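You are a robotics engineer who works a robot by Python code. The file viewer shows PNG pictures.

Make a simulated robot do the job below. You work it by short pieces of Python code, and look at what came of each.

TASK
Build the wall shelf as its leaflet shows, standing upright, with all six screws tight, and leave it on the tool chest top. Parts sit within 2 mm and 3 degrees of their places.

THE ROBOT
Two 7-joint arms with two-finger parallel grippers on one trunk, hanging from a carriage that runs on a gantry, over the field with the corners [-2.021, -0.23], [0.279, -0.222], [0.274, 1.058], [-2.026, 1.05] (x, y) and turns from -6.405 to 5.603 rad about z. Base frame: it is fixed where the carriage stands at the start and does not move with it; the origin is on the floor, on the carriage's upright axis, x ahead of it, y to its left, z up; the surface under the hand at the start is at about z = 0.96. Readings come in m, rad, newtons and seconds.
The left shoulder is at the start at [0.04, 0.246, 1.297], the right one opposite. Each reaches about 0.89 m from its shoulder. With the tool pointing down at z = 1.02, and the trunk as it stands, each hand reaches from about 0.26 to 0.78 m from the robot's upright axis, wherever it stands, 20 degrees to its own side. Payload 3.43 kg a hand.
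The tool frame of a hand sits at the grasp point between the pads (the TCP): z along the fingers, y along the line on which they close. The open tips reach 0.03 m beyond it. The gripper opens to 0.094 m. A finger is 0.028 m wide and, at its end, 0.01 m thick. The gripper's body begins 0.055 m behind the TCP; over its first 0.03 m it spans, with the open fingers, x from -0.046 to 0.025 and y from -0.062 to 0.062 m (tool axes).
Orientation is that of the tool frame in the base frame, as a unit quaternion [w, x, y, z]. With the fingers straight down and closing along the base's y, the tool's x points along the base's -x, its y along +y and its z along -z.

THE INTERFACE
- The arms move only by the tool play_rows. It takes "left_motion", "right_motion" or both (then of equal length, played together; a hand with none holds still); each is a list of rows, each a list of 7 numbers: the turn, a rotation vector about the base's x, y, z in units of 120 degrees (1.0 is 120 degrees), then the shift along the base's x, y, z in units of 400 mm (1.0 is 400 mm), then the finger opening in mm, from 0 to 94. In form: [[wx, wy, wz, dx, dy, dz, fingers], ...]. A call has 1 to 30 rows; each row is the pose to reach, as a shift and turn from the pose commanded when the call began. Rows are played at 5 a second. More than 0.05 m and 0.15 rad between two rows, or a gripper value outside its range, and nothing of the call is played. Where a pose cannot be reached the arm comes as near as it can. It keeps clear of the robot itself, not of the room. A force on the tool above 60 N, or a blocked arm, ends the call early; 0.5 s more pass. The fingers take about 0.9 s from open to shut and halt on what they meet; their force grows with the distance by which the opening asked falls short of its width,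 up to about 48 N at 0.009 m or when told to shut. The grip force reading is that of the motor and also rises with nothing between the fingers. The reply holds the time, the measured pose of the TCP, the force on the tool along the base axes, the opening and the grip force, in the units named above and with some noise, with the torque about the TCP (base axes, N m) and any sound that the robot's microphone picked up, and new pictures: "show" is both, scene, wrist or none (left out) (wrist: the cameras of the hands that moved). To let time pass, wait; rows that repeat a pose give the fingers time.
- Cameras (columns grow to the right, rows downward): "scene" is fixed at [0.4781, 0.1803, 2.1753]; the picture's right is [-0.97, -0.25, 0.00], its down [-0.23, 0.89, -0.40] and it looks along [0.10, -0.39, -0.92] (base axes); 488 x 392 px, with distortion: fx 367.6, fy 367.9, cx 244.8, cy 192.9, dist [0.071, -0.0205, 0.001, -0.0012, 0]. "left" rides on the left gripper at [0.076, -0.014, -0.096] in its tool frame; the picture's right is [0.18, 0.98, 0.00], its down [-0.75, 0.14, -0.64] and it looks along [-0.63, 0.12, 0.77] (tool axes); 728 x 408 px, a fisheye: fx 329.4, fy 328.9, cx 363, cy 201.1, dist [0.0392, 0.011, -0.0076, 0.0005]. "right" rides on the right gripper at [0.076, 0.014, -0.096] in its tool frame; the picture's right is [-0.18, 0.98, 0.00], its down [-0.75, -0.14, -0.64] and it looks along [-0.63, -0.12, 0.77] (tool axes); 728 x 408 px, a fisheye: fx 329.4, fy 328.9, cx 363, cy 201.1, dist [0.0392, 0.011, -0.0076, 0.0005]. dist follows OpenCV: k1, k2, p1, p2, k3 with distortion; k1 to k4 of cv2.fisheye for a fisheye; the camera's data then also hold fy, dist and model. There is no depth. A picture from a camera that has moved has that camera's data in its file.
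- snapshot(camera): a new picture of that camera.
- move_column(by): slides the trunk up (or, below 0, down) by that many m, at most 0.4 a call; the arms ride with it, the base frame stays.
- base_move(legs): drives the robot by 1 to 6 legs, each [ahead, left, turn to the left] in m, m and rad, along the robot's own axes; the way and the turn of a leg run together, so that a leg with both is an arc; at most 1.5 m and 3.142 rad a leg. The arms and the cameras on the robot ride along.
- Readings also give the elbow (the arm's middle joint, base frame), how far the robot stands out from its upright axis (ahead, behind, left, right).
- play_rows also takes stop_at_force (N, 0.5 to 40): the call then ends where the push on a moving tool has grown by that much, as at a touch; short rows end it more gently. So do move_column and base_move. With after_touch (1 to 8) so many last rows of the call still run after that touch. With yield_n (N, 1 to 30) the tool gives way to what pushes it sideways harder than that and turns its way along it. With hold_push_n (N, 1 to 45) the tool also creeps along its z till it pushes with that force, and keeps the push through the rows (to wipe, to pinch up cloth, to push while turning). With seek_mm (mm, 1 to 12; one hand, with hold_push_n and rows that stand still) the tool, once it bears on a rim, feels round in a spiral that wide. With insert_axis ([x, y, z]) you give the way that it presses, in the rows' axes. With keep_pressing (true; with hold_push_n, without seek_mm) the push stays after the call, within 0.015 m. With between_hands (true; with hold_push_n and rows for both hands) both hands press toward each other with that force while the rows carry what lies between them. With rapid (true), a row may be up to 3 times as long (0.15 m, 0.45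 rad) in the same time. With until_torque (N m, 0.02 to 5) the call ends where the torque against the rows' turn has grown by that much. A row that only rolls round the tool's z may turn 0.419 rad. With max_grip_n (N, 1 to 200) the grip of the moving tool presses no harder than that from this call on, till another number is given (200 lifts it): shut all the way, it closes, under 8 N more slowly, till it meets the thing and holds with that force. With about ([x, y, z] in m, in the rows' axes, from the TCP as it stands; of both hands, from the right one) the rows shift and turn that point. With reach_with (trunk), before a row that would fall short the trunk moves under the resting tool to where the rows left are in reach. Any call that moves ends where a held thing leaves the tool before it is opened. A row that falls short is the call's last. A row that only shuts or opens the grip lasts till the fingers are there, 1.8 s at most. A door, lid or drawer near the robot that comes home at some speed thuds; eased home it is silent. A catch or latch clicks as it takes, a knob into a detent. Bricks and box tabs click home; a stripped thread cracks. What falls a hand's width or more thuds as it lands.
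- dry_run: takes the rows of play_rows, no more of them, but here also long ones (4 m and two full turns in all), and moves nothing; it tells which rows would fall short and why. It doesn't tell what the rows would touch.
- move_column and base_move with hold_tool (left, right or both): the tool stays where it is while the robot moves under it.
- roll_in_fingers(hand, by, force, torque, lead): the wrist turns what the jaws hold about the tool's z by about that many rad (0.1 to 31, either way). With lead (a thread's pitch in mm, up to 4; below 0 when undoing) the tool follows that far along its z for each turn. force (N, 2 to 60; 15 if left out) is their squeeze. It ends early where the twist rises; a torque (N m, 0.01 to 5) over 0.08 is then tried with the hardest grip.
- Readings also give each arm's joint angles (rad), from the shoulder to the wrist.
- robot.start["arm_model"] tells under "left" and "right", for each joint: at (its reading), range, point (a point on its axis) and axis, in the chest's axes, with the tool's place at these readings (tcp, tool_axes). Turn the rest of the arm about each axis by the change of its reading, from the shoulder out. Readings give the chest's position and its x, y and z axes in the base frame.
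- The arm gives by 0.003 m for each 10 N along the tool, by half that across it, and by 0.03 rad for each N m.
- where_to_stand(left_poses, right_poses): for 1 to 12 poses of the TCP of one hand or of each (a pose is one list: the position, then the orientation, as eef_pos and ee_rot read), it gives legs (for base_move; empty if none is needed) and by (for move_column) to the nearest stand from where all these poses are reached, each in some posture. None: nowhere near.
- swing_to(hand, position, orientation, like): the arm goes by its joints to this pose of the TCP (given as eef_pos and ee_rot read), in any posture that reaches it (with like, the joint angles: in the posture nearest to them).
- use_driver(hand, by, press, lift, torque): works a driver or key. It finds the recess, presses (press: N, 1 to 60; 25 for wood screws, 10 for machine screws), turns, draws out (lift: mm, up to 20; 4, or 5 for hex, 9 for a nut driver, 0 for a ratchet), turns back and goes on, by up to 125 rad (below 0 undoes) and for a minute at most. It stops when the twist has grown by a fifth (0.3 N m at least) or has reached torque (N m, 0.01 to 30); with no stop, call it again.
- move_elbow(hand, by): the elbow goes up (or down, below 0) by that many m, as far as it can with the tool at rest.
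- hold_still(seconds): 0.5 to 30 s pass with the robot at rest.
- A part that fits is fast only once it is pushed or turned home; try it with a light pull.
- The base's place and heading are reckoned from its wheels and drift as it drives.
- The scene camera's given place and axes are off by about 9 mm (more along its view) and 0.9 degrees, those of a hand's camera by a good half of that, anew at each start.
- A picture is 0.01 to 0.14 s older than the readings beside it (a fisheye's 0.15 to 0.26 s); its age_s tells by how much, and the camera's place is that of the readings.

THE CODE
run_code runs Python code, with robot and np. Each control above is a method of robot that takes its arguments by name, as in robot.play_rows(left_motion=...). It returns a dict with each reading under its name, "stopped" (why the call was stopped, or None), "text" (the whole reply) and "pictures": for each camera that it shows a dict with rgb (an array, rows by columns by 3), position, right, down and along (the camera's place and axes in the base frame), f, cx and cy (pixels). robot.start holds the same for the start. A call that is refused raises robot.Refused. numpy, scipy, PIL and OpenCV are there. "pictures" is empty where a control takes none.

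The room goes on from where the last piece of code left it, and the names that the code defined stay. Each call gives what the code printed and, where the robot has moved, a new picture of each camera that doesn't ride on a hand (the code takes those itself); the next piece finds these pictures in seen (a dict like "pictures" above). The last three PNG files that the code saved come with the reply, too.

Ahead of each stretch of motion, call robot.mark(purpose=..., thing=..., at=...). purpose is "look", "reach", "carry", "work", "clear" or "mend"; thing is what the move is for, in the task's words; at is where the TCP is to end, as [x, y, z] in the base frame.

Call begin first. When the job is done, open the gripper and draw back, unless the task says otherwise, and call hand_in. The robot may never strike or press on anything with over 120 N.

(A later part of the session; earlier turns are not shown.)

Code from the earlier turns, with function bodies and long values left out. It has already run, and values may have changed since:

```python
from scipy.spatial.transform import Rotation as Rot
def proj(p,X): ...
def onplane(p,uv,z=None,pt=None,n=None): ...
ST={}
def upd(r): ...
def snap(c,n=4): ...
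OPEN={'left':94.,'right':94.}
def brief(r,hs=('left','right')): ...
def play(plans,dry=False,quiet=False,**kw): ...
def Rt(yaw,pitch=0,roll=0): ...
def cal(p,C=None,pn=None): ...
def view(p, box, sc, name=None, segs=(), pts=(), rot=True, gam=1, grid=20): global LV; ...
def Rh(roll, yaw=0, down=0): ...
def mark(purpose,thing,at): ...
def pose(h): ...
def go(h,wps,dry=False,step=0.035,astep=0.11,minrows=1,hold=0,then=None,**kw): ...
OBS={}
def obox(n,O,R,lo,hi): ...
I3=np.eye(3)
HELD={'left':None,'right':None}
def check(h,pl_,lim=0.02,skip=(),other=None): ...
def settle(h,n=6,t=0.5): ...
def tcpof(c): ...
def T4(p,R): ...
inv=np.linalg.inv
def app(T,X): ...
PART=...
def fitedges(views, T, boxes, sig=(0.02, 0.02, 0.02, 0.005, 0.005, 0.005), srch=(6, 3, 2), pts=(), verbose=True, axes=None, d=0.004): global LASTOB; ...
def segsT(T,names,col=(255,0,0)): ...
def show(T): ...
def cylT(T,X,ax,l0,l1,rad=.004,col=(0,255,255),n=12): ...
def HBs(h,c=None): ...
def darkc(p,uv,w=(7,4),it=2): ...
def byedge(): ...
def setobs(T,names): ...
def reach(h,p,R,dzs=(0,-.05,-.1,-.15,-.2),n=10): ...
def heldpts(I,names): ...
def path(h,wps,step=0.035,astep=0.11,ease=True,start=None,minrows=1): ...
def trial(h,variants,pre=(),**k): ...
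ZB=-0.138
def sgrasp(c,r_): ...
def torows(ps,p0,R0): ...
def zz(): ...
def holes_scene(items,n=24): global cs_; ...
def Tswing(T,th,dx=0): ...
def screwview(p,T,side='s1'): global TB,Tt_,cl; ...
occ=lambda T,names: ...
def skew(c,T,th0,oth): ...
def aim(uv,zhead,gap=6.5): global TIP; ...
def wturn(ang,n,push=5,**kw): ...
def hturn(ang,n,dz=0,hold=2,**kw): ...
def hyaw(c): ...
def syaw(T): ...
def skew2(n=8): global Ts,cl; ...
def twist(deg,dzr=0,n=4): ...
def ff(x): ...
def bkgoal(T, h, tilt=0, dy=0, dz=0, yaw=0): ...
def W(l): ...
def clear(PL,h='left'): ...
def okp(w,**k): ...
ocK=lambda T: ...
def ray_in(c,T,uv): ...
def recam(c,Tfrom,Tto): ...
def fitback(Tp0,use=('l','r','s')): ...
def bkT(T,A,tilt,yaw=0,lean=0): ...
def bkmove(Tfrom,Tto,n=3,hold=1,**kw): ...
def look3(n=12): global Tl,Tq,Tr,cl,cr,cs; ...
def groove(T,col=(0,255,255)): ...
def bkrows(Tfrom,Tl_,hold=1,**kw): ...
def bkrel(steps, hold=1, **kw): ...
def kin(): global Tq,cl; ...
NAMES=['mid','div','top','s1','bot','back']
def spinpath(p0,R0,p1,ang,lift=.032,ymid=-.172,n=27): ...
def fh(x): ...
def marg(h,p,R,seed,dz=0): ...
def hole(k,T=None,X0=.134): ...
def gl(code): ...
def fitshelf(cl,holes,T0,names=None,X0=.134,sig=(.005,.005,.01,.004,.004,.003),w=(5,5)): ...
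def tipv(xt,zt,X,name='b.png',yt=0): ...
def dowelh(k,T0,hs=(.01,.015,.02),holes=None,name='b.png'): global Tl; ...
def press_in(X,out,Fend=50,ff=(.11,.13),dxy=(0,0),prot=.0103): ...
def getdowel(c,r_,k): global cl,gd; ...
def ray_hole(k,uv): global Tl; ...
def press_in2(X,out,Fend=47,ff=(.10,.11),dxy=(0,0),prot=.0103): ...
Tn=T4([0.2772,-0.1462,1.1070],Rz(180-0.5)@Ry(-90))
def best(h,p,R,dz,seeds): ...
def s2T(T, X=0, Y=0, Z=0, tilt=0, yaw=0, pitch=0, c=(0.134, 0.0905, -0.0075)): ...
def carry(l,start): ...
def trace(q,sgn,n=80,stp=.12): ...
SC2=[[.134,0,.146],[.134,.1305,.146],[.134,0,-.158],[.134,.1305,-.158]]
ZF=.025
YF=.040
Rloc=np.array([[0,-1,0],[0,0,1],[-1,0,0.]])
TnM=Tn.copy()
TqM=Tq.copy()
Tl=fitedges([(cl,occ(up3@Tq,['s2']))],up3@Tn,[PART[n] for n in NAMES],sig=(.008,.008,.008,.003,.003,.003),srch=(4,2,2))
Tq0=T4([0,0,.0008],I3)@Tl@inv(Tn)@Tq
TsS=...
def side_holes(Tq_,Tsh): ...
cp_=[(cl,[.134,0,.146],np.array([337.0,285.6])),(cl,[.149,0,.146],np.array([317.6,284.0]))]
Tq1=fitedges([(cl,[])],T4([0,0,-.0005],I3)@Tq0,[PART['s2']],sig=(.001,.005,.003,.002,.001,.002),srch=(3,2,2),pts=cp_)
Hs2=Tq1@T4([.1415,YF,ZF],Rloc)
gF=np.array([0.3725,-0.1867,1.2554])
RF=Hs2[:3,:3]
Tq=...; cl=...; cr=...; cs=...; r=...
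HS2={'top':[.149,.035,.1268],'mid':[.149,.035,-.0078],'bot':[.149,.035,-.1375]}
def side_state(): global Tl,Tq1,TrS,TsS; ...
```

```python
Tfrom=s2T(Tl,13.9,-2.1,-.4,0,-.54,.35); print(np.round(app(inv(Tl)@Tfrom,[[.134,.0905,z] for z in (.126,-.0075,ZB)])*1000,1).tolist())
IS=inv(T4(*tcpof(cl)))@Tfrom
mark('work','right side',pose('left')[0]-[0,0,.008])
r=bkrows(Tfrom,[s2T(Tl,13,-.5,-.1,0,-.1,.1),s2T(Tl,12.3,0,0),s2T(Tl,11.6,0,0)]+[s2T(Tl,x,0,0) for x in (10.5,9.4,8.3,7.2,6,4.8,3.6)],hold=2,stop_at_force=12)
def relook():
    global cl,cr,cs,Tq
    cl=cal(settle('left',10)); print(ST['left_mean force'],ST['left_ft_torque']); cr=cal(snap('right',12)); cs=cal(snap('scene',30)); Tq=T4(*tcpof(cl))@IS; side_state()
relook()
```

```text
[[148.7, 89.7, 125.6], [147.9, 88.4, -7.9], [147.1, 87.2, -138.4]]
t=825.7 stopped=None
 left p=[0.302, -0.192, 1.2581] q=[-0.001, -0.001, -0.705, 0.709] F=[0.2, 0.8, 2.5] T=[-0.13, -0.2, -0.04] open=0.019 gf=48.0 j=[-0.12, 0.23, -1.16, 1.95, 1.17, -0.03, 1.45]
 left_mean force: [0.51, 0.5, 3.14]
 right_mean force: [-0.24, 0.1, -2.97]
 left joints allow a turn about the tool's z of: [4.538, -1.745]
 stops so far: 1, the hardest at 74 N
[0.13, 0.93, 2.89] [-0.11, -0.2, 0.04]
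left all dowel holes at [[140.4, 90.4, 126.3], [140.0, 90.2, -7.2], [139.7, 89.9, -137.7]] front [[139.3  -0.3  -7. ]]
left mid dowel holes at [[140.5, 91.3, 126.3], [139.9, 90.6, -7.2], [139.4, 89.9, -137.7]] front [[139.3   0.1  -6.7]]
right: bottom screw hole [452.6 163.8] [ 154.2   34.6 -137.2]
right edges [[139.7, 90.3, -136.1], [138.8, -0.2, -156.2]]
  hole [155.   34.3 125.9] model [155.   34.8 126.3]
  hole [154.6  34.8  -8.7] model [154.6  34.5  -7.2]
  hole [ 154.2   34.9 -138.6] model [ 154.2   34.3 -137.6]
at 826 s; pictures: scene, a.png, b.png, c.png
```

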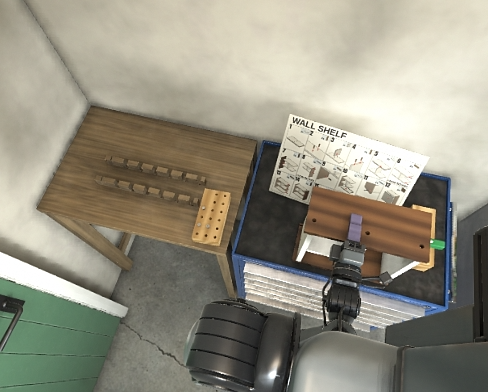

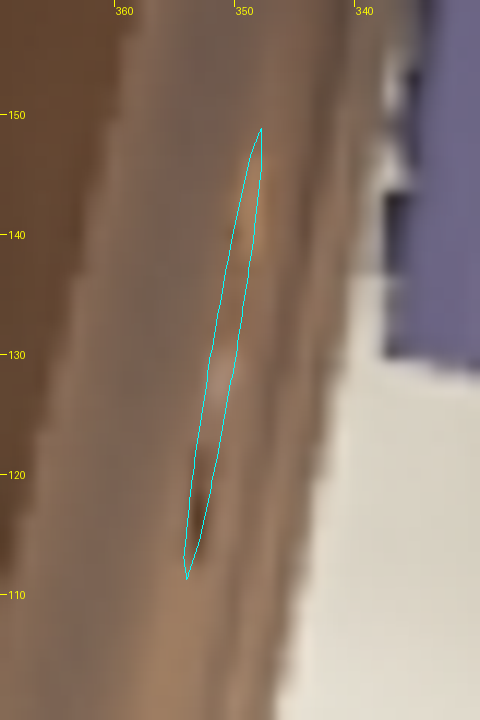

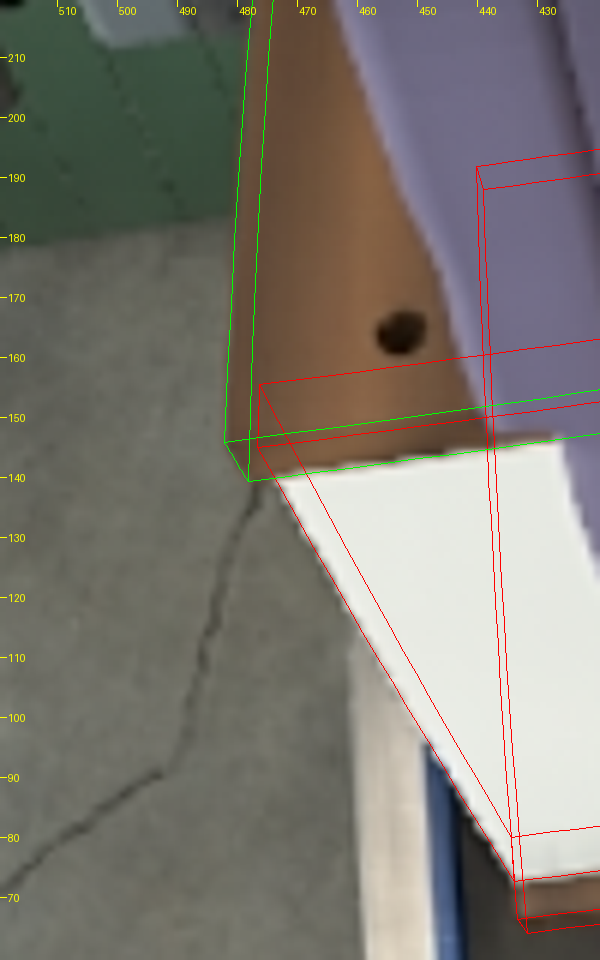

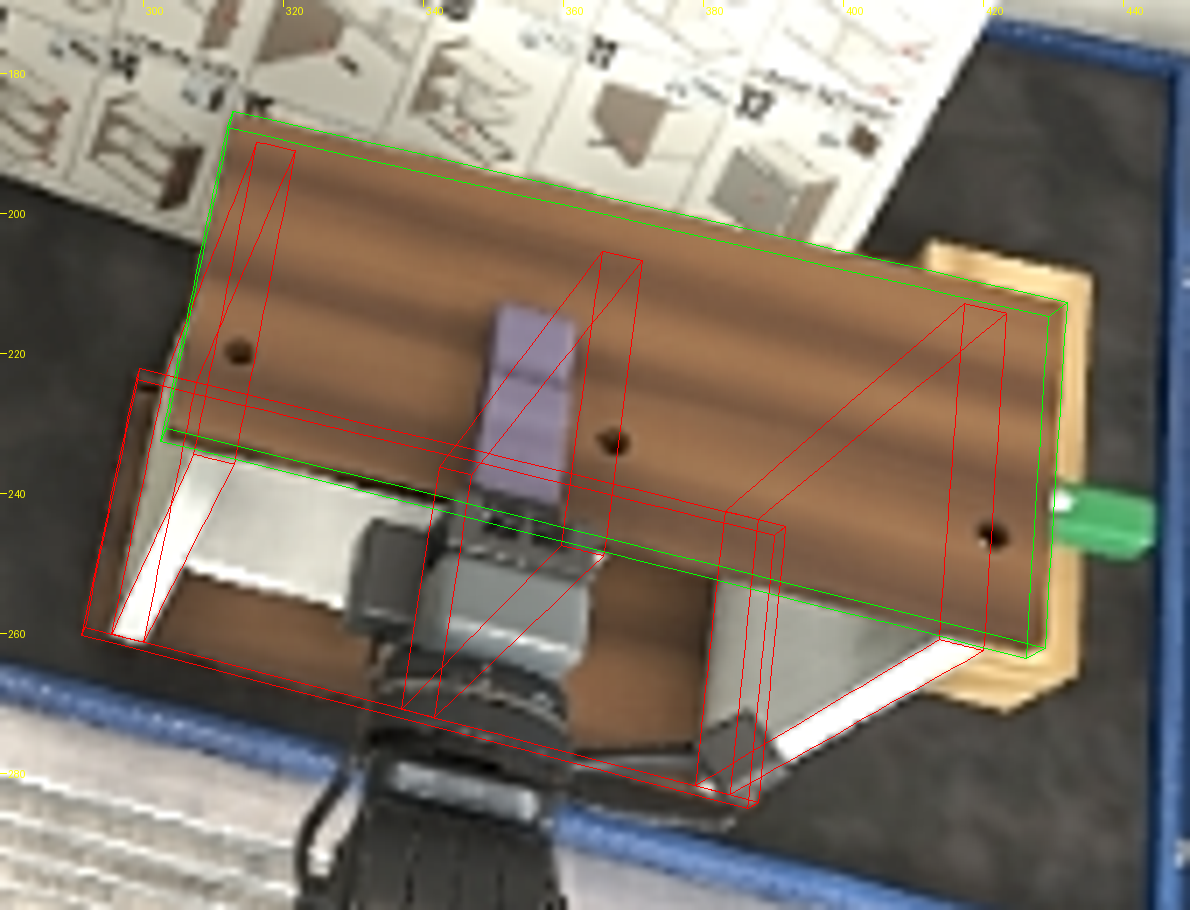

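```python
rows=[[1.6*f/120,0,0,0,0,-8.5*f/400,0] for f in (.25,.5,.7,.87,1,1,1)]
r=upd(robot.play_rows(left_motion=rows,stop_at_force=30)); brief(r,['left']); relook()
```

```text
t=827.8 stopped=None
 left p=[0.3021, -0.1918, 1.254] q=[0.002, 0.0, -0.706, 0.708] F=[2.4, 5.5, 20.5] T=[-0.67, -0.21, -0.06] open=0.019 gf=48.7 j=[-0.12, 0.23, -1.16, 1.94, 1.16, -0.03, 1.46]
 left_mean force: [2.16, 5.22, 19.66]
 right_mean force: [-0.07, -0.04, -3.55]
 left joints allow a turn about the tool's z of: [4.538, -1.745]
 stops so far: 1, the hardest at 74 N
[2.92, 4.96, 19.73] [-0.66, -0.21, -0.05]
left all dowel holes at [[137.5, 89.0, 125.7], [137.4, 89.8, -7.8], [137.3, 90.7, -138.3]] front [[136.3  -0.7  -8.4]]
left mid dowel holes at [[144.7, 84.4, 124.7], [144.7, 87.2, -8.8], [144.7, 89.9, -139.3]] front [[144.   -3.3 -10.7]]
right: bottom screw hole [452.8 162.6] [ 151.6   34.4 -137.2]
right edges [[137.3, 90.4, -135.8], [136.2, -0.0, -156.2]]
  hole [151.8  35.9 125.8] model [151.8  33.3 125.3]
  hole [151.7  35.8  -9.7] model [151.7  34.2  -8.2]
  hole [ 151.6   35.  -138.9] model [ 151.6   35.  -138.7]
at 828 s; pictures: scene, a.png, b.png, c.png
```

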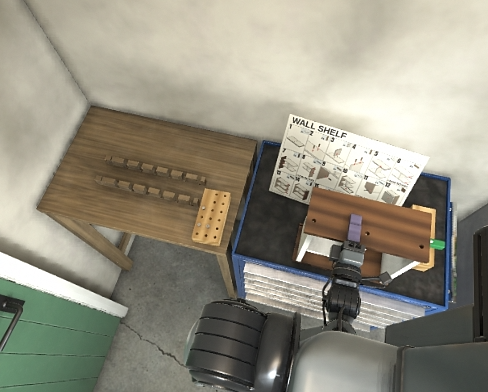

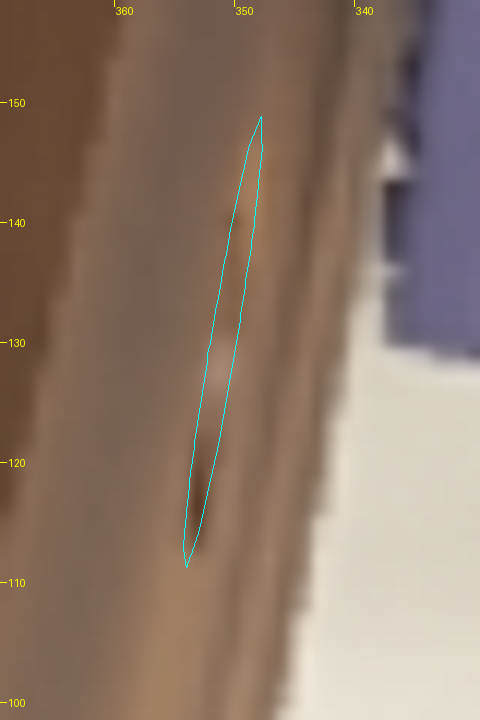

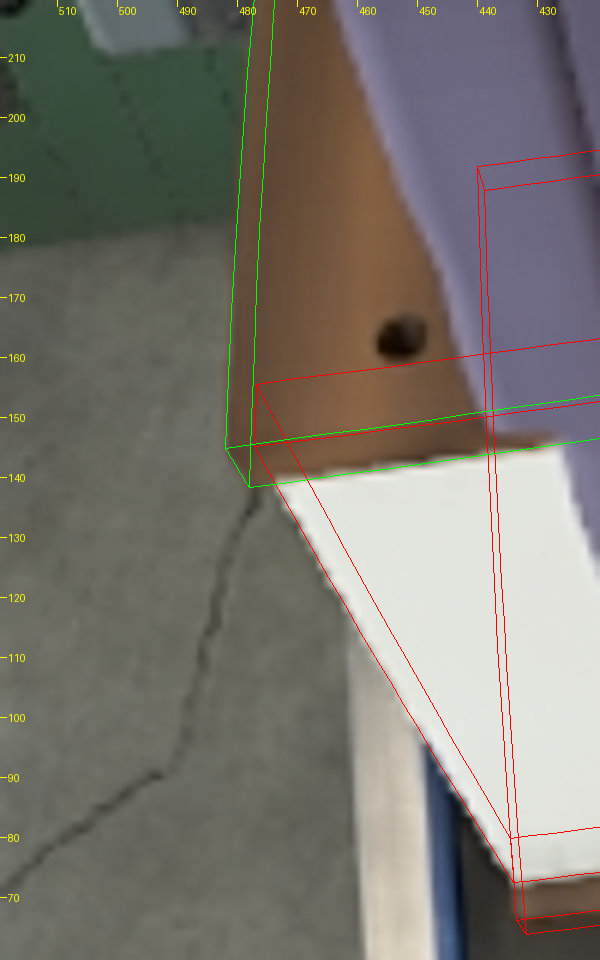

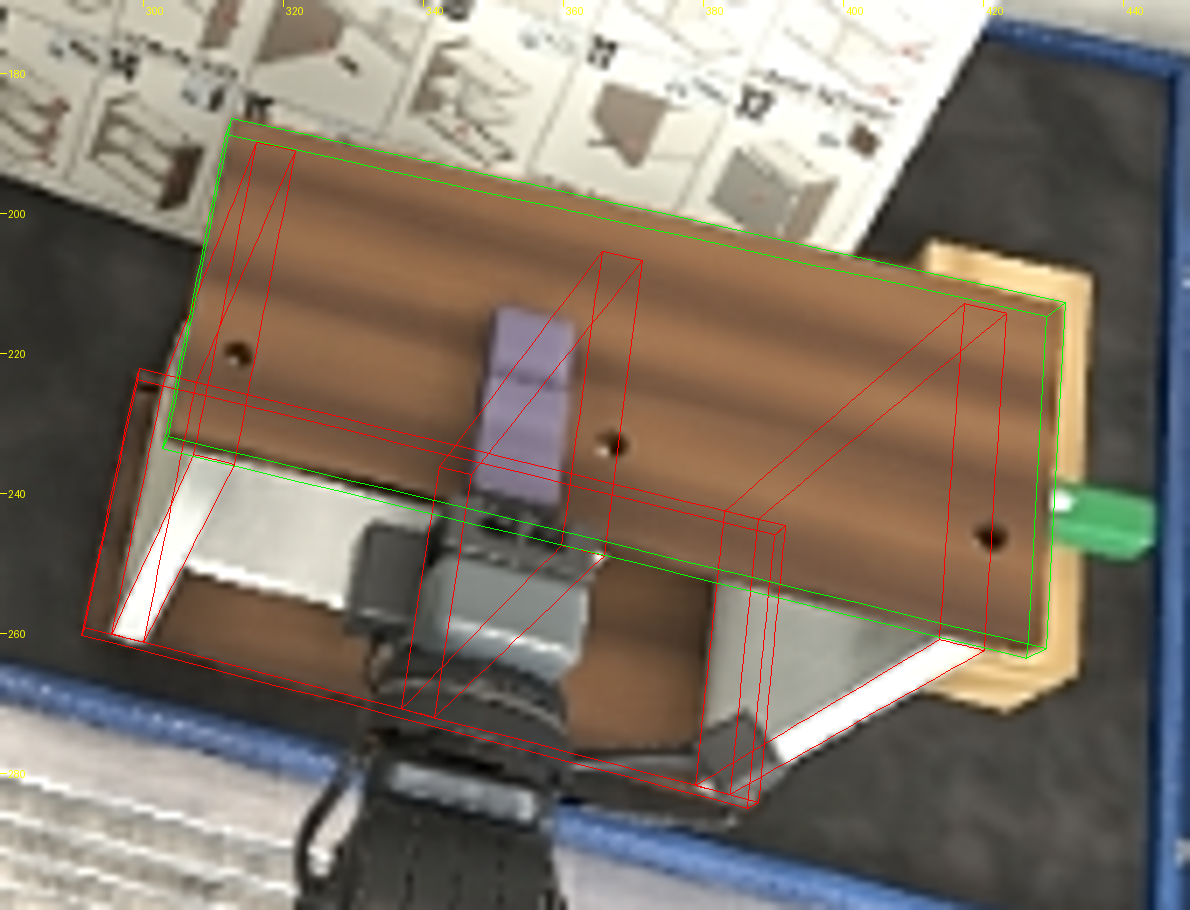

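```python
from PIL import Image
cl=cal(snap('left',8)); cr=cal(snap('right',8)); cs=cal(snap('scene',20))
Image.fromarray(cl['rgb']).resize((1456,816),Image.LANCZOS).save('a.png')
Image.fromarray(cr['rgb']).resize((1456,816),Image.LANCZOS).save('b.png')
Image.fromarray(cs['rgb']).resize((1464,1176),Image.LANCZOS).save('c.png')
print({k:ST[k] for k in ST if 'left' in k})
```

```text
{'left_eef_pos': [0.3021, -0.1918, 1.254], 'left_ee_rot': [0.002, 0.0, -0.706, 0.708], 'left_force': [2.5, 4.7, 19.7], 'left_ft_torque': [-0.66, -0.21, -0.05], 'left_opening': 0.019, 'left_grasp_force': 48.4, 'left_joint angles': [-0.119, 0.227, -1.159, 1.943, 1.161, -0.026, 1.461], 'left_elbow': [0.5635, 0.1904, 1.2511], 'trunk travel left (down, up)': [-0.739, 0.042], "left joints allow a turn about the tool's z of": [4.538, -1.745], 'left_mean force': [2.92, 4.96, 19.73], 'the left tool went since the first touch': [-0.0021, -0.0016, -0.0038], 'stopped in row 12 (left hand)': "the force on the tool changed by as much as was asked; the commanded pose now lies on the row's line, as far along as the tool got", 'stopped in row 10 (left hand)': "the force on the tool changed by as much as was asked; the commanded pose now lies on the row's line, as far along as the tool got", 'stopped in row 9 (left hand)': "the force on the tool changed by as much as was asked; the commanded pose now lies on the row's line, as far along as the tool got", 'stopped in row 13 (left hand)': "the force on the tool changed by as much as was asked; the commanded pose now lies on the row's line, as far along as the tool got", 'stopped in row 7 (left hand)': "the force on the tool changed by as much as was asked; the commanded pose now lies on the row's line, as far along as the tool got", 'stopped in row 6 (left hand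)': "the force on the tool changed by as much as was asked; the commanded pose now lies on the row's line, as far along as the tool got", 'stopped in row 11 (left hand)': "the force on the tool changed by as much as was asked; the commanded pose now lies on the row's line, as far along as the tool got", 'stopped in row 8 (left hand)': "the force on the tool changed by as much as was asked; the commanded pose now lies on the row's line, as far along as the tool got", 'stopped in row 1 (left hand)': 'the force on the tool passed its limit at 74 N (the readings are from after the stop); the commanded pose is now the measured one'}
at 828 s; pictures: a.png, b.png, c.png
```

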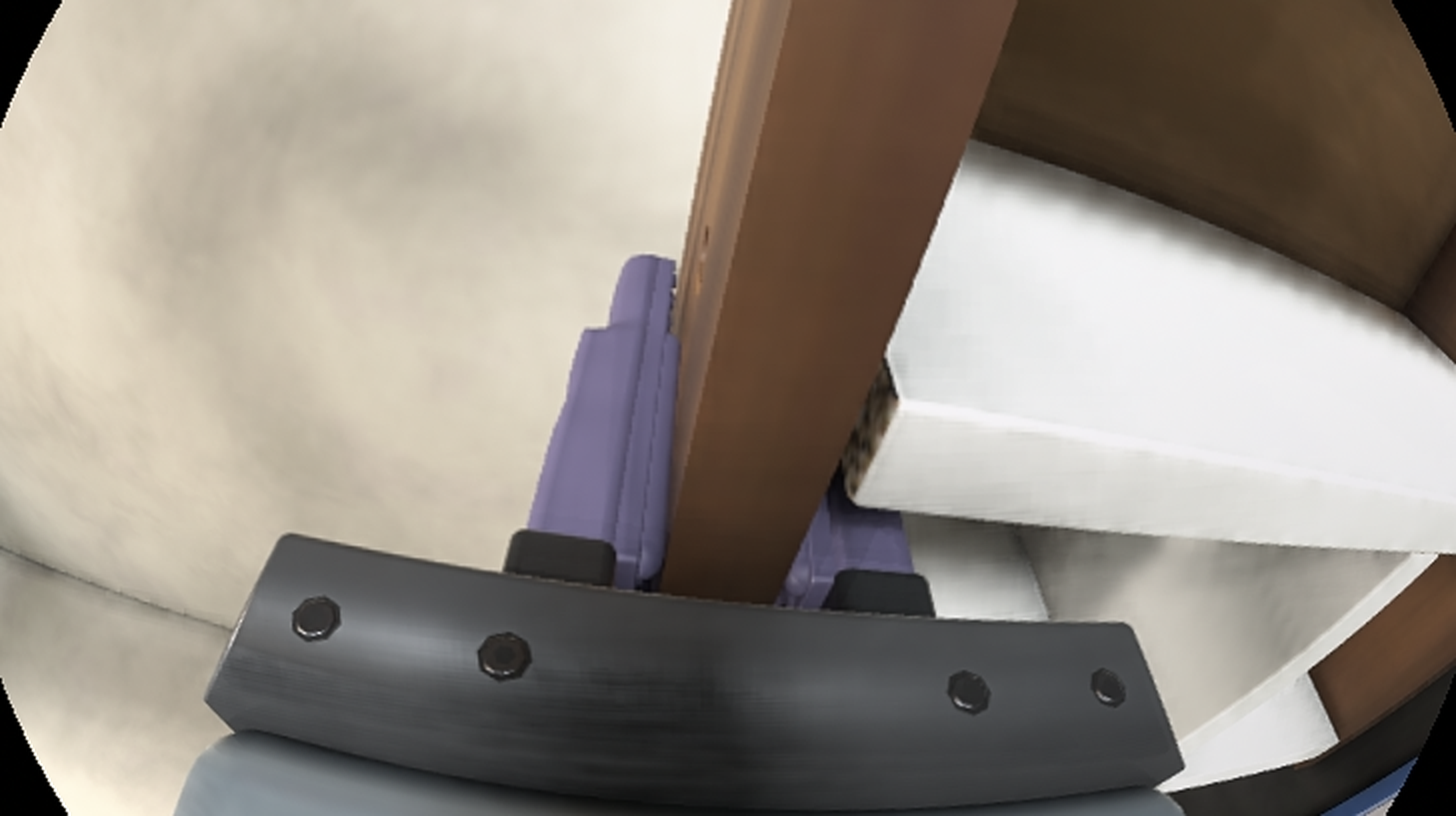

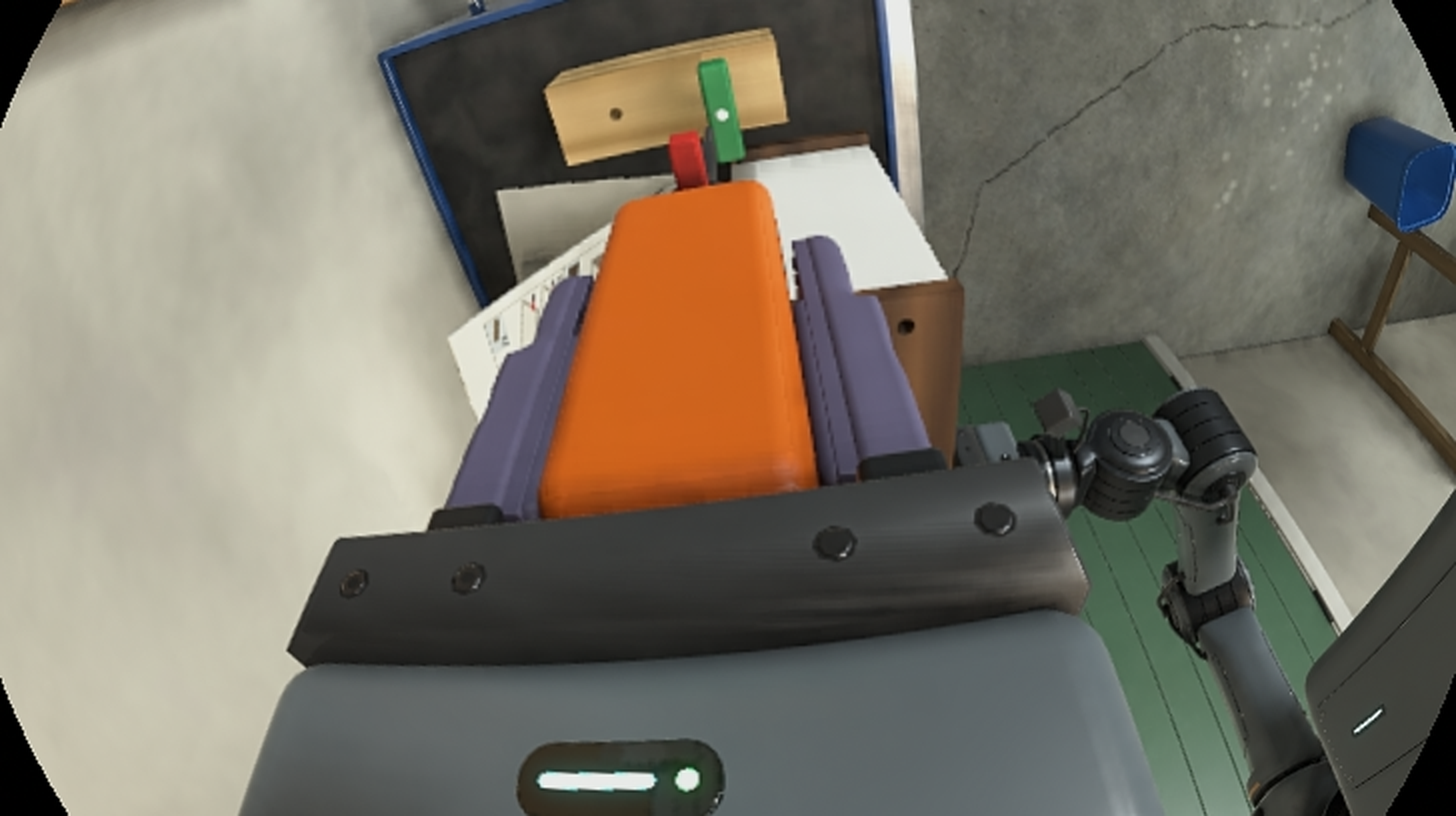

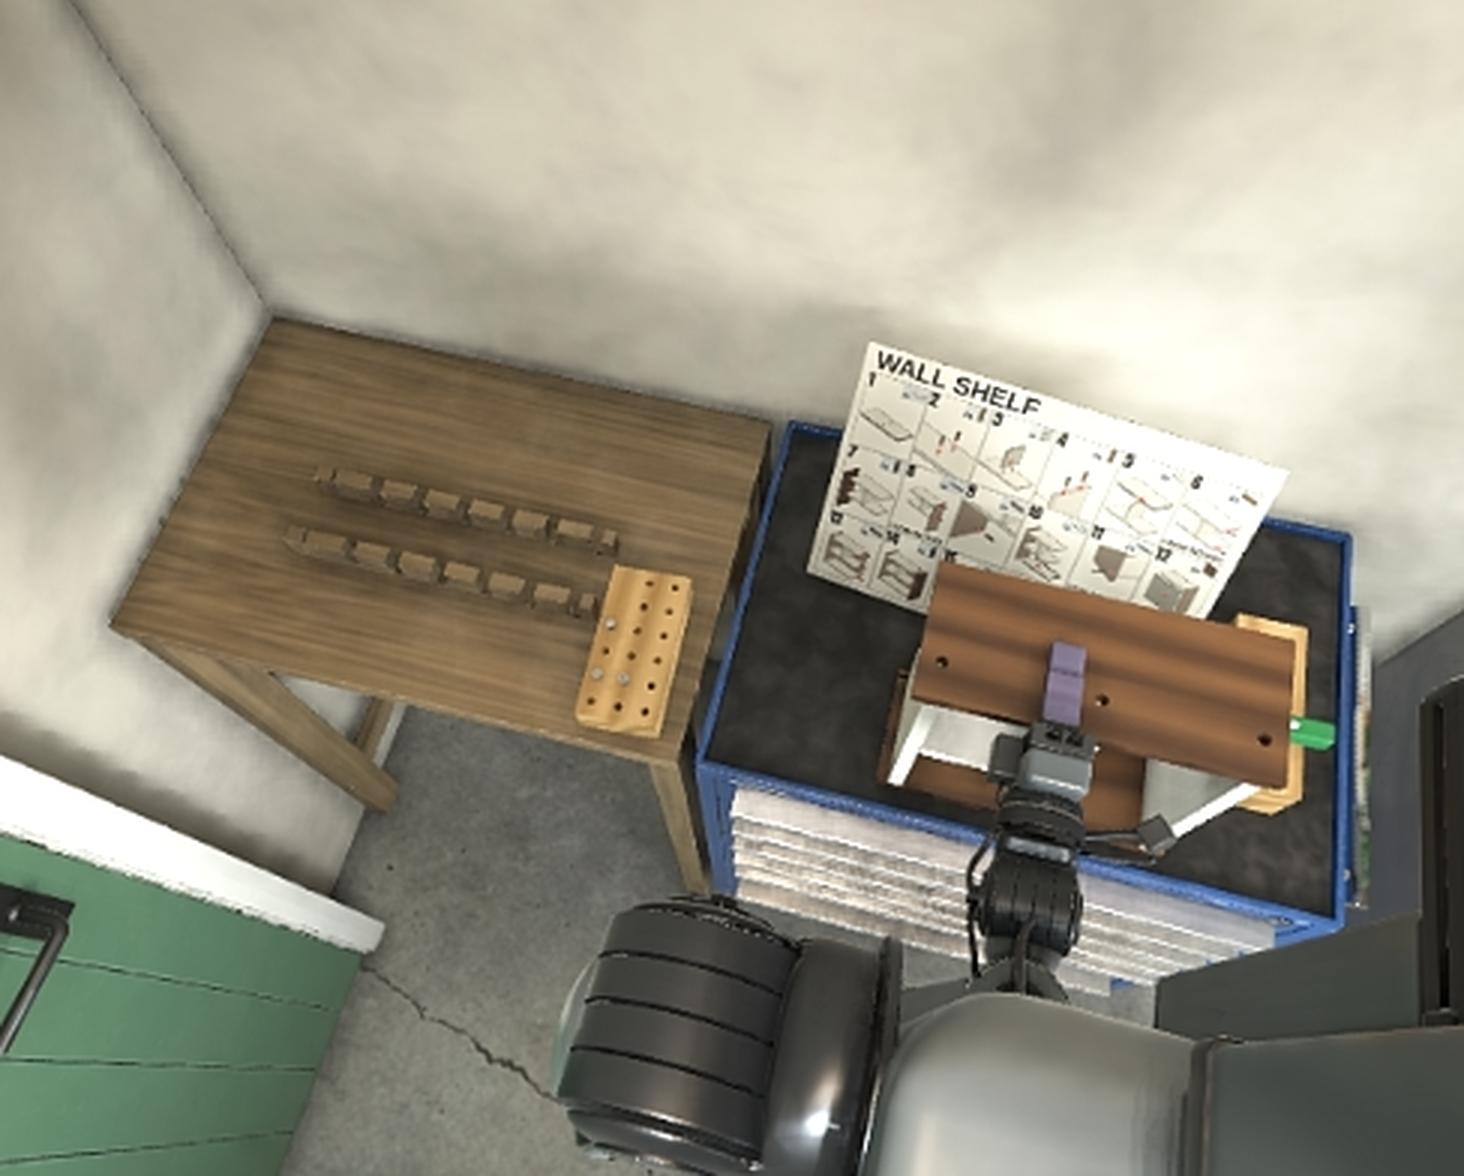

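```python
show(Tl); show(Tn); show(TsS); show(TrS); show(Tq1)
p0,R0=pose('left'); print(p0,R0)
for z_ in (.126,-.0075,ZB):
    X_=app(Tn,[.149,.0905,z_])[0]; print(np.round(X_,4))
    for pit in (90,75,60):
        print('   ',pit,best('left',X_+[0,0,.033],Rh(90,0,pit),0,[[-0.12,0.23,-1.16,1.94,1.16,1.5,1.46],[-0.12,0.23,-1.16,1.94,1.16,-1.5,1.46]]))
print(robot.start['arm_model']['left'])
```

```text
[ 0.2777 -0.1494  1.1104] rotvec deg [127.12  -1.24 126.93]
[ 0.2772 -0.1462  1.107 ] rotvec deg [127.03  -0.55 127.03]
[ 0.2764 -0.1488  1.1087] rotvec deg [127.    -0.33 127.14]
[ 0.2739 -0.1468  1.1081] rotvec deg [127.09  -0.38 127.15]
[ 0.2769 -0.1503  1.1127] rotvec deg [126.9   -0.07 126.82]
[ 0.3017 -0.1908  1.2545] [[-1.     -0.0054 -0.0008]
 [ 0.0009 -0.0023 -1.    ]
 [ 0.0054 -1.      0.0023]]
[ 0.4024 -0.2378  1.256 ]
    90 None
    75 None
    60 (0.22, [0.19, 0.37, -0.66, 2.27, 0.36, -1.79, 1.96])
[ 0.2689 -0.2366  1.256 ]
    90 None
    75 None
    60 (0.15, [0.46, 0.21, -1.0, 2.06, 0.21, -1.86, 2.37])
[ 0.1384 -0.2355  1.256 ]
    90 None
    75 (0.04, [0.5, -0.24, -0.91, 1.63, 0.11, -1.96, 2.39])
    60 (0.16, [0.65, -0.08, -1.23, 1.72, 0.36, -1.85, 2.44])
{'at': [2.47208, 0.34086, -1.85232, 2.20383, -1.06221, 0.69831, -2.78642], 'range': [[-1.15192, 2.96706], [-0.40143, 2.56563], [-2.56563, 2.56563], [0.03491, 2.51327], [-1.46608, 1.46608], [-2.00713, 2.00713], [-3.00197, 3.00197]], 'point': [[0.04, 0.1732, 0.0], [0.04, 0.2462, 0.0], [0.0994, 0.2802, 0.0751], [0.2512, 0.3311, 0.2529], [0.2709, 0.0602, 0.1674], [0.318, 0.0428, 0.1075], [0.318, 0.0428, 0.0525]], 'axis': [[0.0, -1.0, 0.0], [-0.7841, 0.0, 0.6206], [-0.5849, -0.3343, -0.739], [0.6957, 0.2618, -0.669], [-0.7183, 0.2661, -0.6428], [0.3472, 0.9378, 0.0002], [0.0, -0.0002, 1.0]], 'slides': [False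, False, False, False, False, False, False], 'tcp': [0.318, 0.0428, -0.0825], 'tool_axes': [[-1.0, -0.0006, 0.0], [-0.0006, 1.0, 0.0002], [0.0, 0.0002, -1.0]]}
at 828 s; pictures: none, as the robot has not moved
```

```python
print(np.round(Rh(90,0,90),2), np.round(Rt(180),2))
print({k:ST[k] for k in ST if 'chest' in k or 'trunk' in k or 'base' in k})
for z_ in (.126,-.0075,ZB):
    X_=app(Tn,[.149,.0905,z_])[0]; print(np.round(X_,4))
    reach('left',X_+[0,0,.033],Rt(180),dzs=(0,.03))
```

```text
[[-1.  0. -0.]
 [ 0.  1.  0.]
 [ 0.  0. -1.]] [[ 1. -0.  0.]
 [-0. -1.  0.]
 [ 0.  0. -1.]]
{'trunk travel left (down, up)': [-0.739, 0.042], 'chest position': [0.2693, 0.2, 1.5869], 'chest axes': [[0.0082, -1.0, 0.0002], [1.0, 0.0082, 0.0005], [-0.0005, 0.0002, 1.0]]}
[ 0.4024 -0.2378  1.256 ]
   (0, (np.float64(0.39), [1.94, 0.44, -2.15, 1.94, -1.07, 0.16, 1.44]))
   (0.03, (np.float64(0.39), [1.85, 0.44, -2.14, 1.91, -1.07, 0.1, 1.41]))
[ 0.2689 -0.2366  1.256 ]
   (0, (np.float64(0.38), [1.88, 0.09, -2.05, 1.72, -1.08, 0.24, 1.61]))
   (0.03, (np.float64(0.44), [1.84, 0.07, -2.1, 1.7, -1.03, 0.2, 1.61]))
[ 0.1384 -0.2355  1.256 ]
   (0, (np.float64(0.14), [1.77, -0.26, -1.94, 1.31, -1.22, 0.29, 1.57]))
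   (0.03, (np.float64(0.13), [1.71, -0.27, -1.97, 1.28, -1.18, 0.26, 1.56]))
at 828 s; pictures: none, as the robot has not moved
```

```python
mark('clear','right side panel',[0.302,-0.105,1.256])
a=np.degrees(-0.018)/120
rows=[[a*f,0,0,0.4*f/400,0.8*f/400,6.6*f/400,0] for f in (.5,1)]+[[a,0,0,0.4/400,0.8/400,6.6/400,40]]
r=upd(robot.play_rows(left_motion=rows)); OPEN['left']=40; HELD['left']=None; brief(r,['left'])
cl=cal(settle('left',8)); 
Tl2=fitedges([(cl,occ(Tq1,['s2']))],Tl,[PART[n] for n in NAMES],sig=(.003,.003,.003,.002,.002,.002),srch=(3,2,2))
Tq2=fitedges([(cl,[])],Tq1,[PART['s2']],sig=(.002,.003,.003,.001,.001,.002),srch=(3,2,2))
print(np.round(app(inv(Tl2)@Tq2,[[.134,.0905,z] for z in (.126,-.0075,ZB)]+[[.134,0,-.0075]])*1000,1))
view(cl,(200,0,728,408),2.5,'a.png',rot=False)
```

```text
t=829.4 stopped=None
 left p=[0.303, -0.1919, 1.254] q=[-0.001, -0.001, 0.711, -0.703] F=[-0.1, -0.2, -0.4] T=[0.01, 0.0, -0.01] open=0.0405 gf=0.1 j=[-0.12, 0.23, -1.16, 1.95, 1.16, -0.04, 1.45]
 left joints allow a turn about the tool's z of: [4.538, -1.745]
 stops so far: 1, the hardest at 74 N
delta (mrad,mm) [-5.1 -5.5  8.6 -0.2 -0.4 -0.2] sd [1.11 0.56 0.93 0.07 0.06 0.34] [(204, 0.15)]
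delta (mrad,mm) [ 2.5 -3.5 -0.4 -0.  -0.  -0.6] sd [0.55 0.64 2.53 0.99 0.14 0.03] [(79, 0.09)]
[[ 136.7   90.5  126.4]
 [ 136.8   90.1   -7.1]
 [ 137.    89.7 -137.6]
 [ 136.4   -0.4   -6.8]]
at 830 s; pictures: scene, a.png
```

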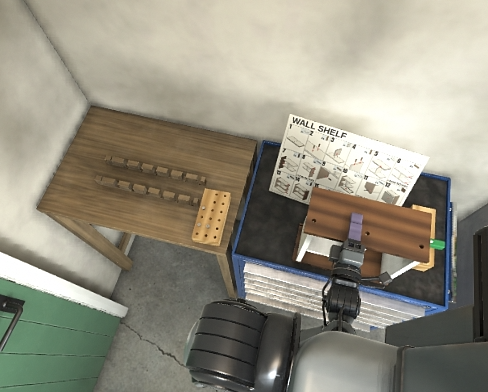

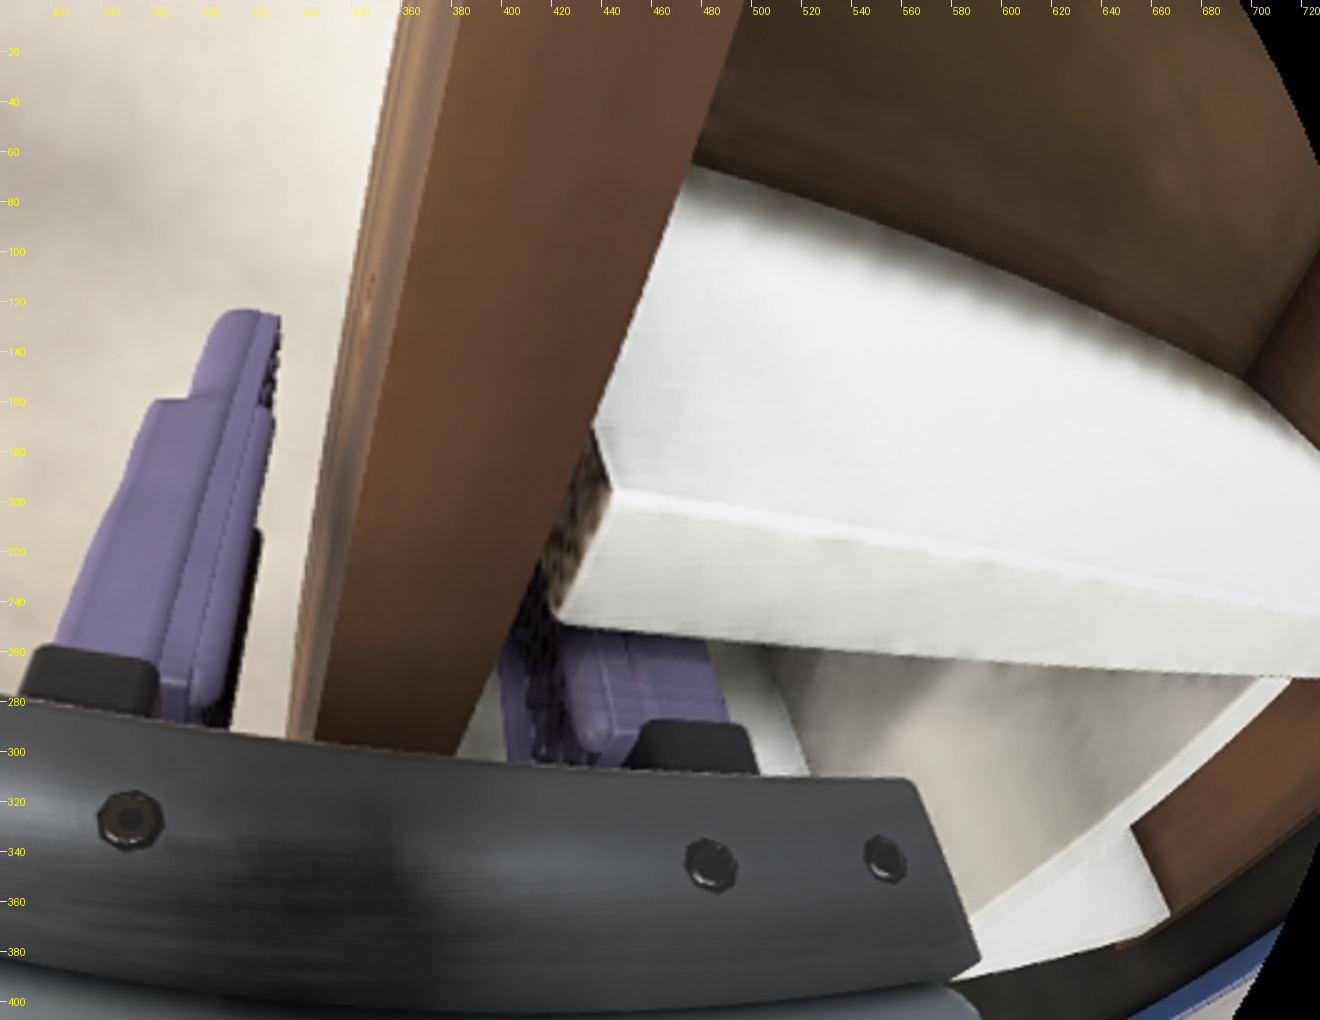

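```python
if 's2' not in NAMES: NAMES6=list(NAMES)+['s2']
setobs(Tn,NAMES6); obox('A_s2',Tn[:3,3]+[0,0,.003],Tn[:3,:3],*PART['s2'])
PP={k:app(Tl2,[.149,.0905,z_])[0] for k,z_ in (('top',.126),('mid',-.0075),('bot',ZB))}; print(PP)
Rp=Rh(90,0,55); off=Rp@np.array([0,.008,.031]); print(off)
hv=np.r_[PP['bot'][:2]-off[:2],1.2595-off[2]+.012]; print(hv)
p0,R0=pose('left')
W=[((.302,-.108,1.256),Rh(90),40),((.275,-.098,1.297),Rh(90,0,20),25),((.195,-.165,1.322),Rh(90,0,47),0),(hv,Rp,0)]
PL=trial('left',{'a':[(np.array(a),b,c) for a,b,c in W]},step=.035,astep=.12)
if PL: check('left',PL,other=('right',pose('right'),46),lim=.03); print(np.round([a[0] for a in PL],3))
```

```text
{'top': array([ 0.4018, -0.241 ,  1.2594]), 'mid': array([ 0.2683, -0.2403,  1.2589]), 'bot': array([ 0.1378, -0.2395,  1.2584])}
[-0.     -0.0112 -0.03  ]
[ 0.1378 -0.2283  1.3015]
a dry(13 rows): left hand would fall short: row 6, 7, 8, 9, 10, 11, 12, 13 (row 6: the arm would meet the robot's body; short by 0.007 m and 0.052 rad; another posture of the arm reaches the last pose; with reach_with the robot looks for a place from which the rows are in reach)
at 830 s; pictures: scene
```

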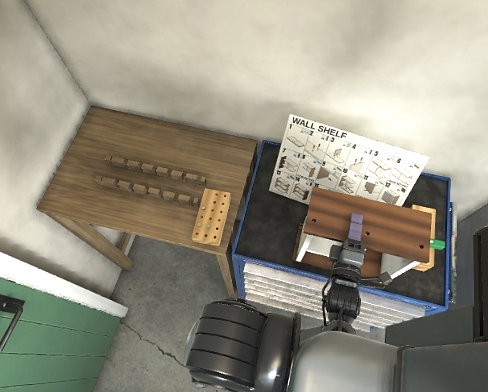

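```python
def hvp(k,Rp,up=.012):
    off=Rp@np.array([0,.008,.031]); return np.r_[PP[k][:2]-off[:2],1.2595-off[2]+up]
A=np.array
V={}
for yaw in (0,-20,-35):
  for pit in (50,60):
    Rp=Rh(90,yaw,pit)
    V['y%d p%d'%(yaw,pit)]=[(A((.302,-.108,1.256)),Rh(90),40),(A((.298,-.108,1.295)),Rh(90,yaw*.3,6),30),(A((.24,-.18,1.315)),Rh(90,yaw*.8,pit*.55),0),(hvp('bot',Rp),Rp,0)]
for n,w in V.items():
    PL=path('left',w,step=.035,astep=.12); print(n,end=' '); d=play({'left':PL},dry=True)
```

```text
y0 p50 dry(11 rows): left hand would fall short: row 6, 7, 8, 9, 10, 11 (row 6: the arm would meet the robot's body; short by 0.014 m and 0.052 rad; another posture of the arm reaches the last pose; with reach_with the robot looks for a place from which the rows are in reach)
y0 p60 dry(13 rows): left hand would fall short: row 7, 8, 9, 10, 11, 12, 13 (row 7: the arm would meet the robot's body; short by 0.023 m and 0.105 rad; another posture of the arm reaches the last pose; with reach_with the robot looks for a place from which the rows are in reach)
y-20 p50 dry(12 rows): left hand would fall short: row 10, 11, 12 (row 10: the arm would meet the robot's body; short by 0.03 m and 0.105 rad; another posture of the arm reaches the last pose; with reach_with the robot looks for a place from which the rows are in reach)
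y-20 p60 dry(13 rows): left hand would fall short: row 7, 8, 9, 10, 11, 12, 13 (row 7: the arm would meet the robot's body; short by 0.012 m and 0.07 rad; another posture of the arm reaches the last pose; with reach_with the robot looks for a place from which the rows are in reach)
y-35 p50 dry(13 rows): every row is in reach
y-35 p60 dry(14 rows): every row is in reach
at 830 s; pictures: scene
```

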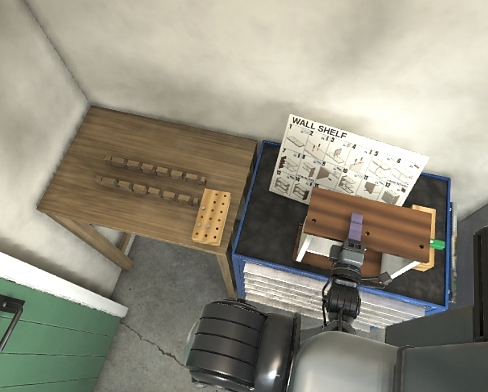

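```python
Rp=Rh(90,-38,62)
w1=[(A((.302,-.108,1.256)),Rh(90),40),(A((.298,-.108,1.295)),Rh(90,-11,6),30),(A((.24,-.18,1.318)),Rh(90,-30,34),0),(hvp('bot',Rp),Rp,0)]
PL=path('left',w1,step=.035,astep=.12); play({'left':PL},dry=True); check('left',PL,other=('right',pose('right'),46),lim=.03)
PL2=PL+path('left',[(hvp('mid',Rp),Rp,0),(hvp('top',Rp),Rp,0)],start=PL[-1]); play({'left':PL2},dry=True)
gs=sgrasp(2,3); print(gs, sgrasp(1,1), sgrasp(2,1))
for nm,via in {'a':[(A((.50,-.22,1.33)),Rh(45,-60,55),10),(A((.62,-.19,1.24)),Rt(180,25),20)],'b':[(A((.52,-.21,1.32)),Rh(45,-55,40),10),(A((.62,-.19,1.24)),Rh(0,-70,45),20),(A((.70,-.17,1.14)),Rt(180,15),20)]}.items():
    PL3=PL2+path('left',via+[(gs+[0,0,.012],Rt(180),20)],start=PL2[-1]); print(nm,end=' '); play({'left':PL3},dry=True)
for k in PP: print(k,best('left',hvp(k,Rp,0),Rp,0,[[0.65, -0.08, -1.23, 1.72, 0.36, -1.85, 2.44],[0.19, 0.37, -0.66, 2.27, 0.36, -1.79, 1.96],[1.2, 0.2, -1.6, 1.8, 0, -1.5, 2.4]]))
```

```text
dry(15 rows): every row is in reach
rows 15 close: {('tip', 'mid'): (0.0107, 1), ('tip', 'A_s2'): (0.0082, 3), ('fing', 'mid'): (0.0105, 0), ('fing', 'A_s2'): (0.0104, 0), ('body', 'mid'): (0.0294, 0), ('body', 'A_s2'): (0.0292, 0)}
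dry(24 rows): every row is in reach
[ 0.7469 -0.2374  1.0367] [ 0.7143 -0.1788  1.0367] [ 0.7443 -0.1775  1.0367]
a dry(54 rows): left hand would fall short: row 16, 17, 18, 19, 20, 21, 22, 23, 24, 25, 26, 27, 28, 29, 30 (row 16: the arm would meet the robot's body; short by 0.008 m and 0.087 rad; another posture of the arm reaches the last pose; with reach_with the robot looks for a place from which the rows are in reach)
b dry(54 rows): left hand would fall short: row 16, 17, 18, 19, 20, 21, 22, 23, 24, 25, 26, 27, 28, 29, 30 (row 16: the arm would meet the robot's body; short by 0.011 m and 0.105 rad; another posture of the arm reaches the last pose; with reach_with the robot looks for a place from which the rows are in reach)
top (0.13, [0.03, -0.06, -0.26, 2.25, 0.48, -1.88, 0.72])
mid (0.23, [0.17, -0.02, -0.65, 2.11, 0.44, -1.78, 1.16])
bot (0.25, [0.36, -0.15, -0.92, 1.83, 0.47, -1.71, 1.42])
at 830 s; pictures: scene
```

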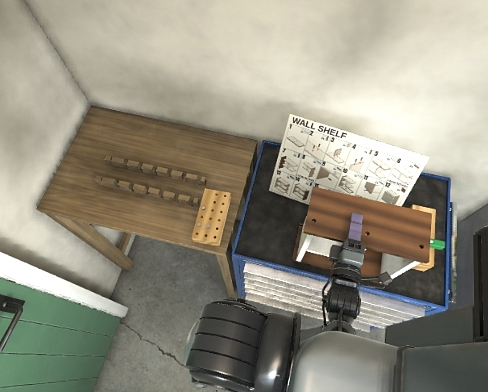

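```python
top_=(hvp('top',Rp),Rp,0)
short=[PL[i] for i in (1,3,5,7,9,11,13,14)]+[(hvp('mid',Rp),Rp,0),top_]
def drylong(seq):
    idx=np.unique(np.round(np.linspace(0,len(seq)-1,min(len(seq),30))).astype(int))
    r=robot.dry_run(left_motion=torows([seq[i] for i in idx],*pose('left'))); return r['text']
gs=sgrasp(1,1)
VV={'c':[(A((.47,-.22,1.32)),Rh(70,-50,35),10),(A((.56,-.20,1.27)),Rh(35,-65,25),20),(A((.64,-.19,1.20)),Rh(0,-70,30),20),(A((.70,-.18,1.12)),Rt(180,12),20)],
'd':[(A((.50,-.24,1.32)),Rh(75,-40,30),10),(A((.62,-.24,1.25)),Rh(35,-55,22),20),(A((.70,-.21,1.16)),Rh(0,-70,30),20),(A((.714,-.18,1.09)),Rt(180,12),20)],
'e':[(A((.50,-.25,1.32)),Rh(60,-45,40),10),(A((.62,-.25,1.25)),Rh(20,-60,35),20),(A((.70,-.20,1.13)),Rt(180,25),20)],
'f':[(A((.52,-.24,1.30)),Rh(80,-30,40),10),(A((.66,-.24,1.20)),Rh(40,-45,30),20),(A((.71,-.20,1.12)),Rh(0,-70,45),20)]}
for nm,via in VV.items():
    P3=path('left',via+[(gs+[0,0,.012],Rt(180),20)],start=top_,astep=.13,step=.04); print(nm,len(P3),drylong(short+P3[1::2][:20]))
```

```text
c 27 left hand would fall short: row 12, 13, 14, 15, 16, 17, 18, 19, 20, 21, 22, 23 (row 12: the arm would meet the robot's body; short by 0.022 m and 0.244 rad; another posture of the arm reaches the last pose; with reach_with the robot looks for a place from which the rows are in reach)
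d 27 left hand would fall short: row 12, 13, 14, 15, 16, 17, 18, 19, 20, 21, 22, 23 (row 12: the arm would meet the robot's body; short by 0.036 m and 0.244 rad; another posture of the arm reaches the last pose; with reach_with the robot looks for a place from which the rows are in reach)
e 25 left hand would fall short: row 12, 13, 14, 15, 16, 17, 18, 19, 20, 21, 22 (row 12: the arm would meet the robot's body; short by 0.03 m and 0.244 rad; another posture of the arm reaches the last pose; with reach_with the robot looks for a place from which the rows are in reach)
f 26 left hand would fall short: row 12, 13, 14, 15, 16, 17, 18, 19, 20, 21, 22, 23 (row 12: the arm would meet the robot's body; short by 0.059 m and 0.209 rad; another posture of the arm reaches the last pose; with reach_with the robot looks for a place from which the rows are in reach)
at 830 s; pictures: scene
```

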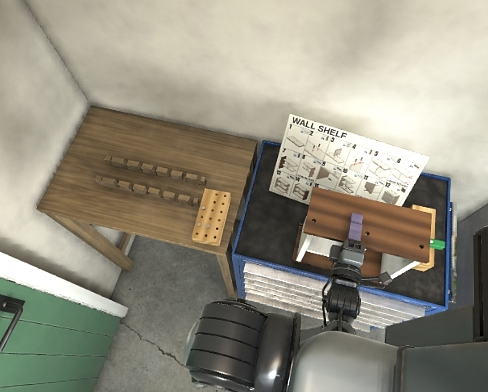

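```python
def hvd(k,pit=0,up=.012,yaw=180):
    R=Rt(yaw,pit); off=R@np.array([0,0,.033]); return np.r_[PP[k][:2]-off[:2],1.2595-off[2]+up]
out=[(A((.303,-.108,1.256)),Rh(90),40)]
VV={'a':[(A((.36,-.105,1.285)),Rh(70,-30,5),30),(A((.45,-.15,1.315)),Rh(25,-65,22),10),(A((.45,-.22,1.32)),Rh(0,-85,50),0)],
'b':[(A((.36,-.11,1.285)),Rh(70,-30,0),30),(A((.42,-.17,1.315)),Rh(30,-65,15),10),(A((.42,-.23,1.32)),Rh(0,-85,45),0)],
'c':[(A((.38,-.105,1.27)),Rh(65,-25,0),30),(A((.50,-.15,1.29)),Rh(20,-55,20),10),(A((.49,-.22,1.32)),Rh(0,-80,50),0)],
'd':[(A((.30,-.108,1.295)),Rh(80,-15,0),30),(A((.32,-.18,1.32)),Rh(40,-55,15),10),(A((.35,-.23,1.32)),Rh(5,-80,45),0)],
'e':[(A((.298,-.108,1.295)),Rh(80,-15,0),30),(A((.24,-.18,1.32)),Rh(40,-55,15),10),(A((.19,-.23,1.32)),Rh(5,-80,45),0)]}
for nm,via in VV.items():
    k='bot' if nm=='e' else 'top'
    P3=path('left',out+via+[(hvd(k,10),Rt(180,10),0)],astep=.13,step=.04); print(nm,len(P3),drylong(P3))
```

```text
a 28 every row is in reach
b 28 every row is in reach
c 27 every row is in reach
d 27 every row is in reach
e 27 every row is in reach
at 830 s; pictures: scene
```

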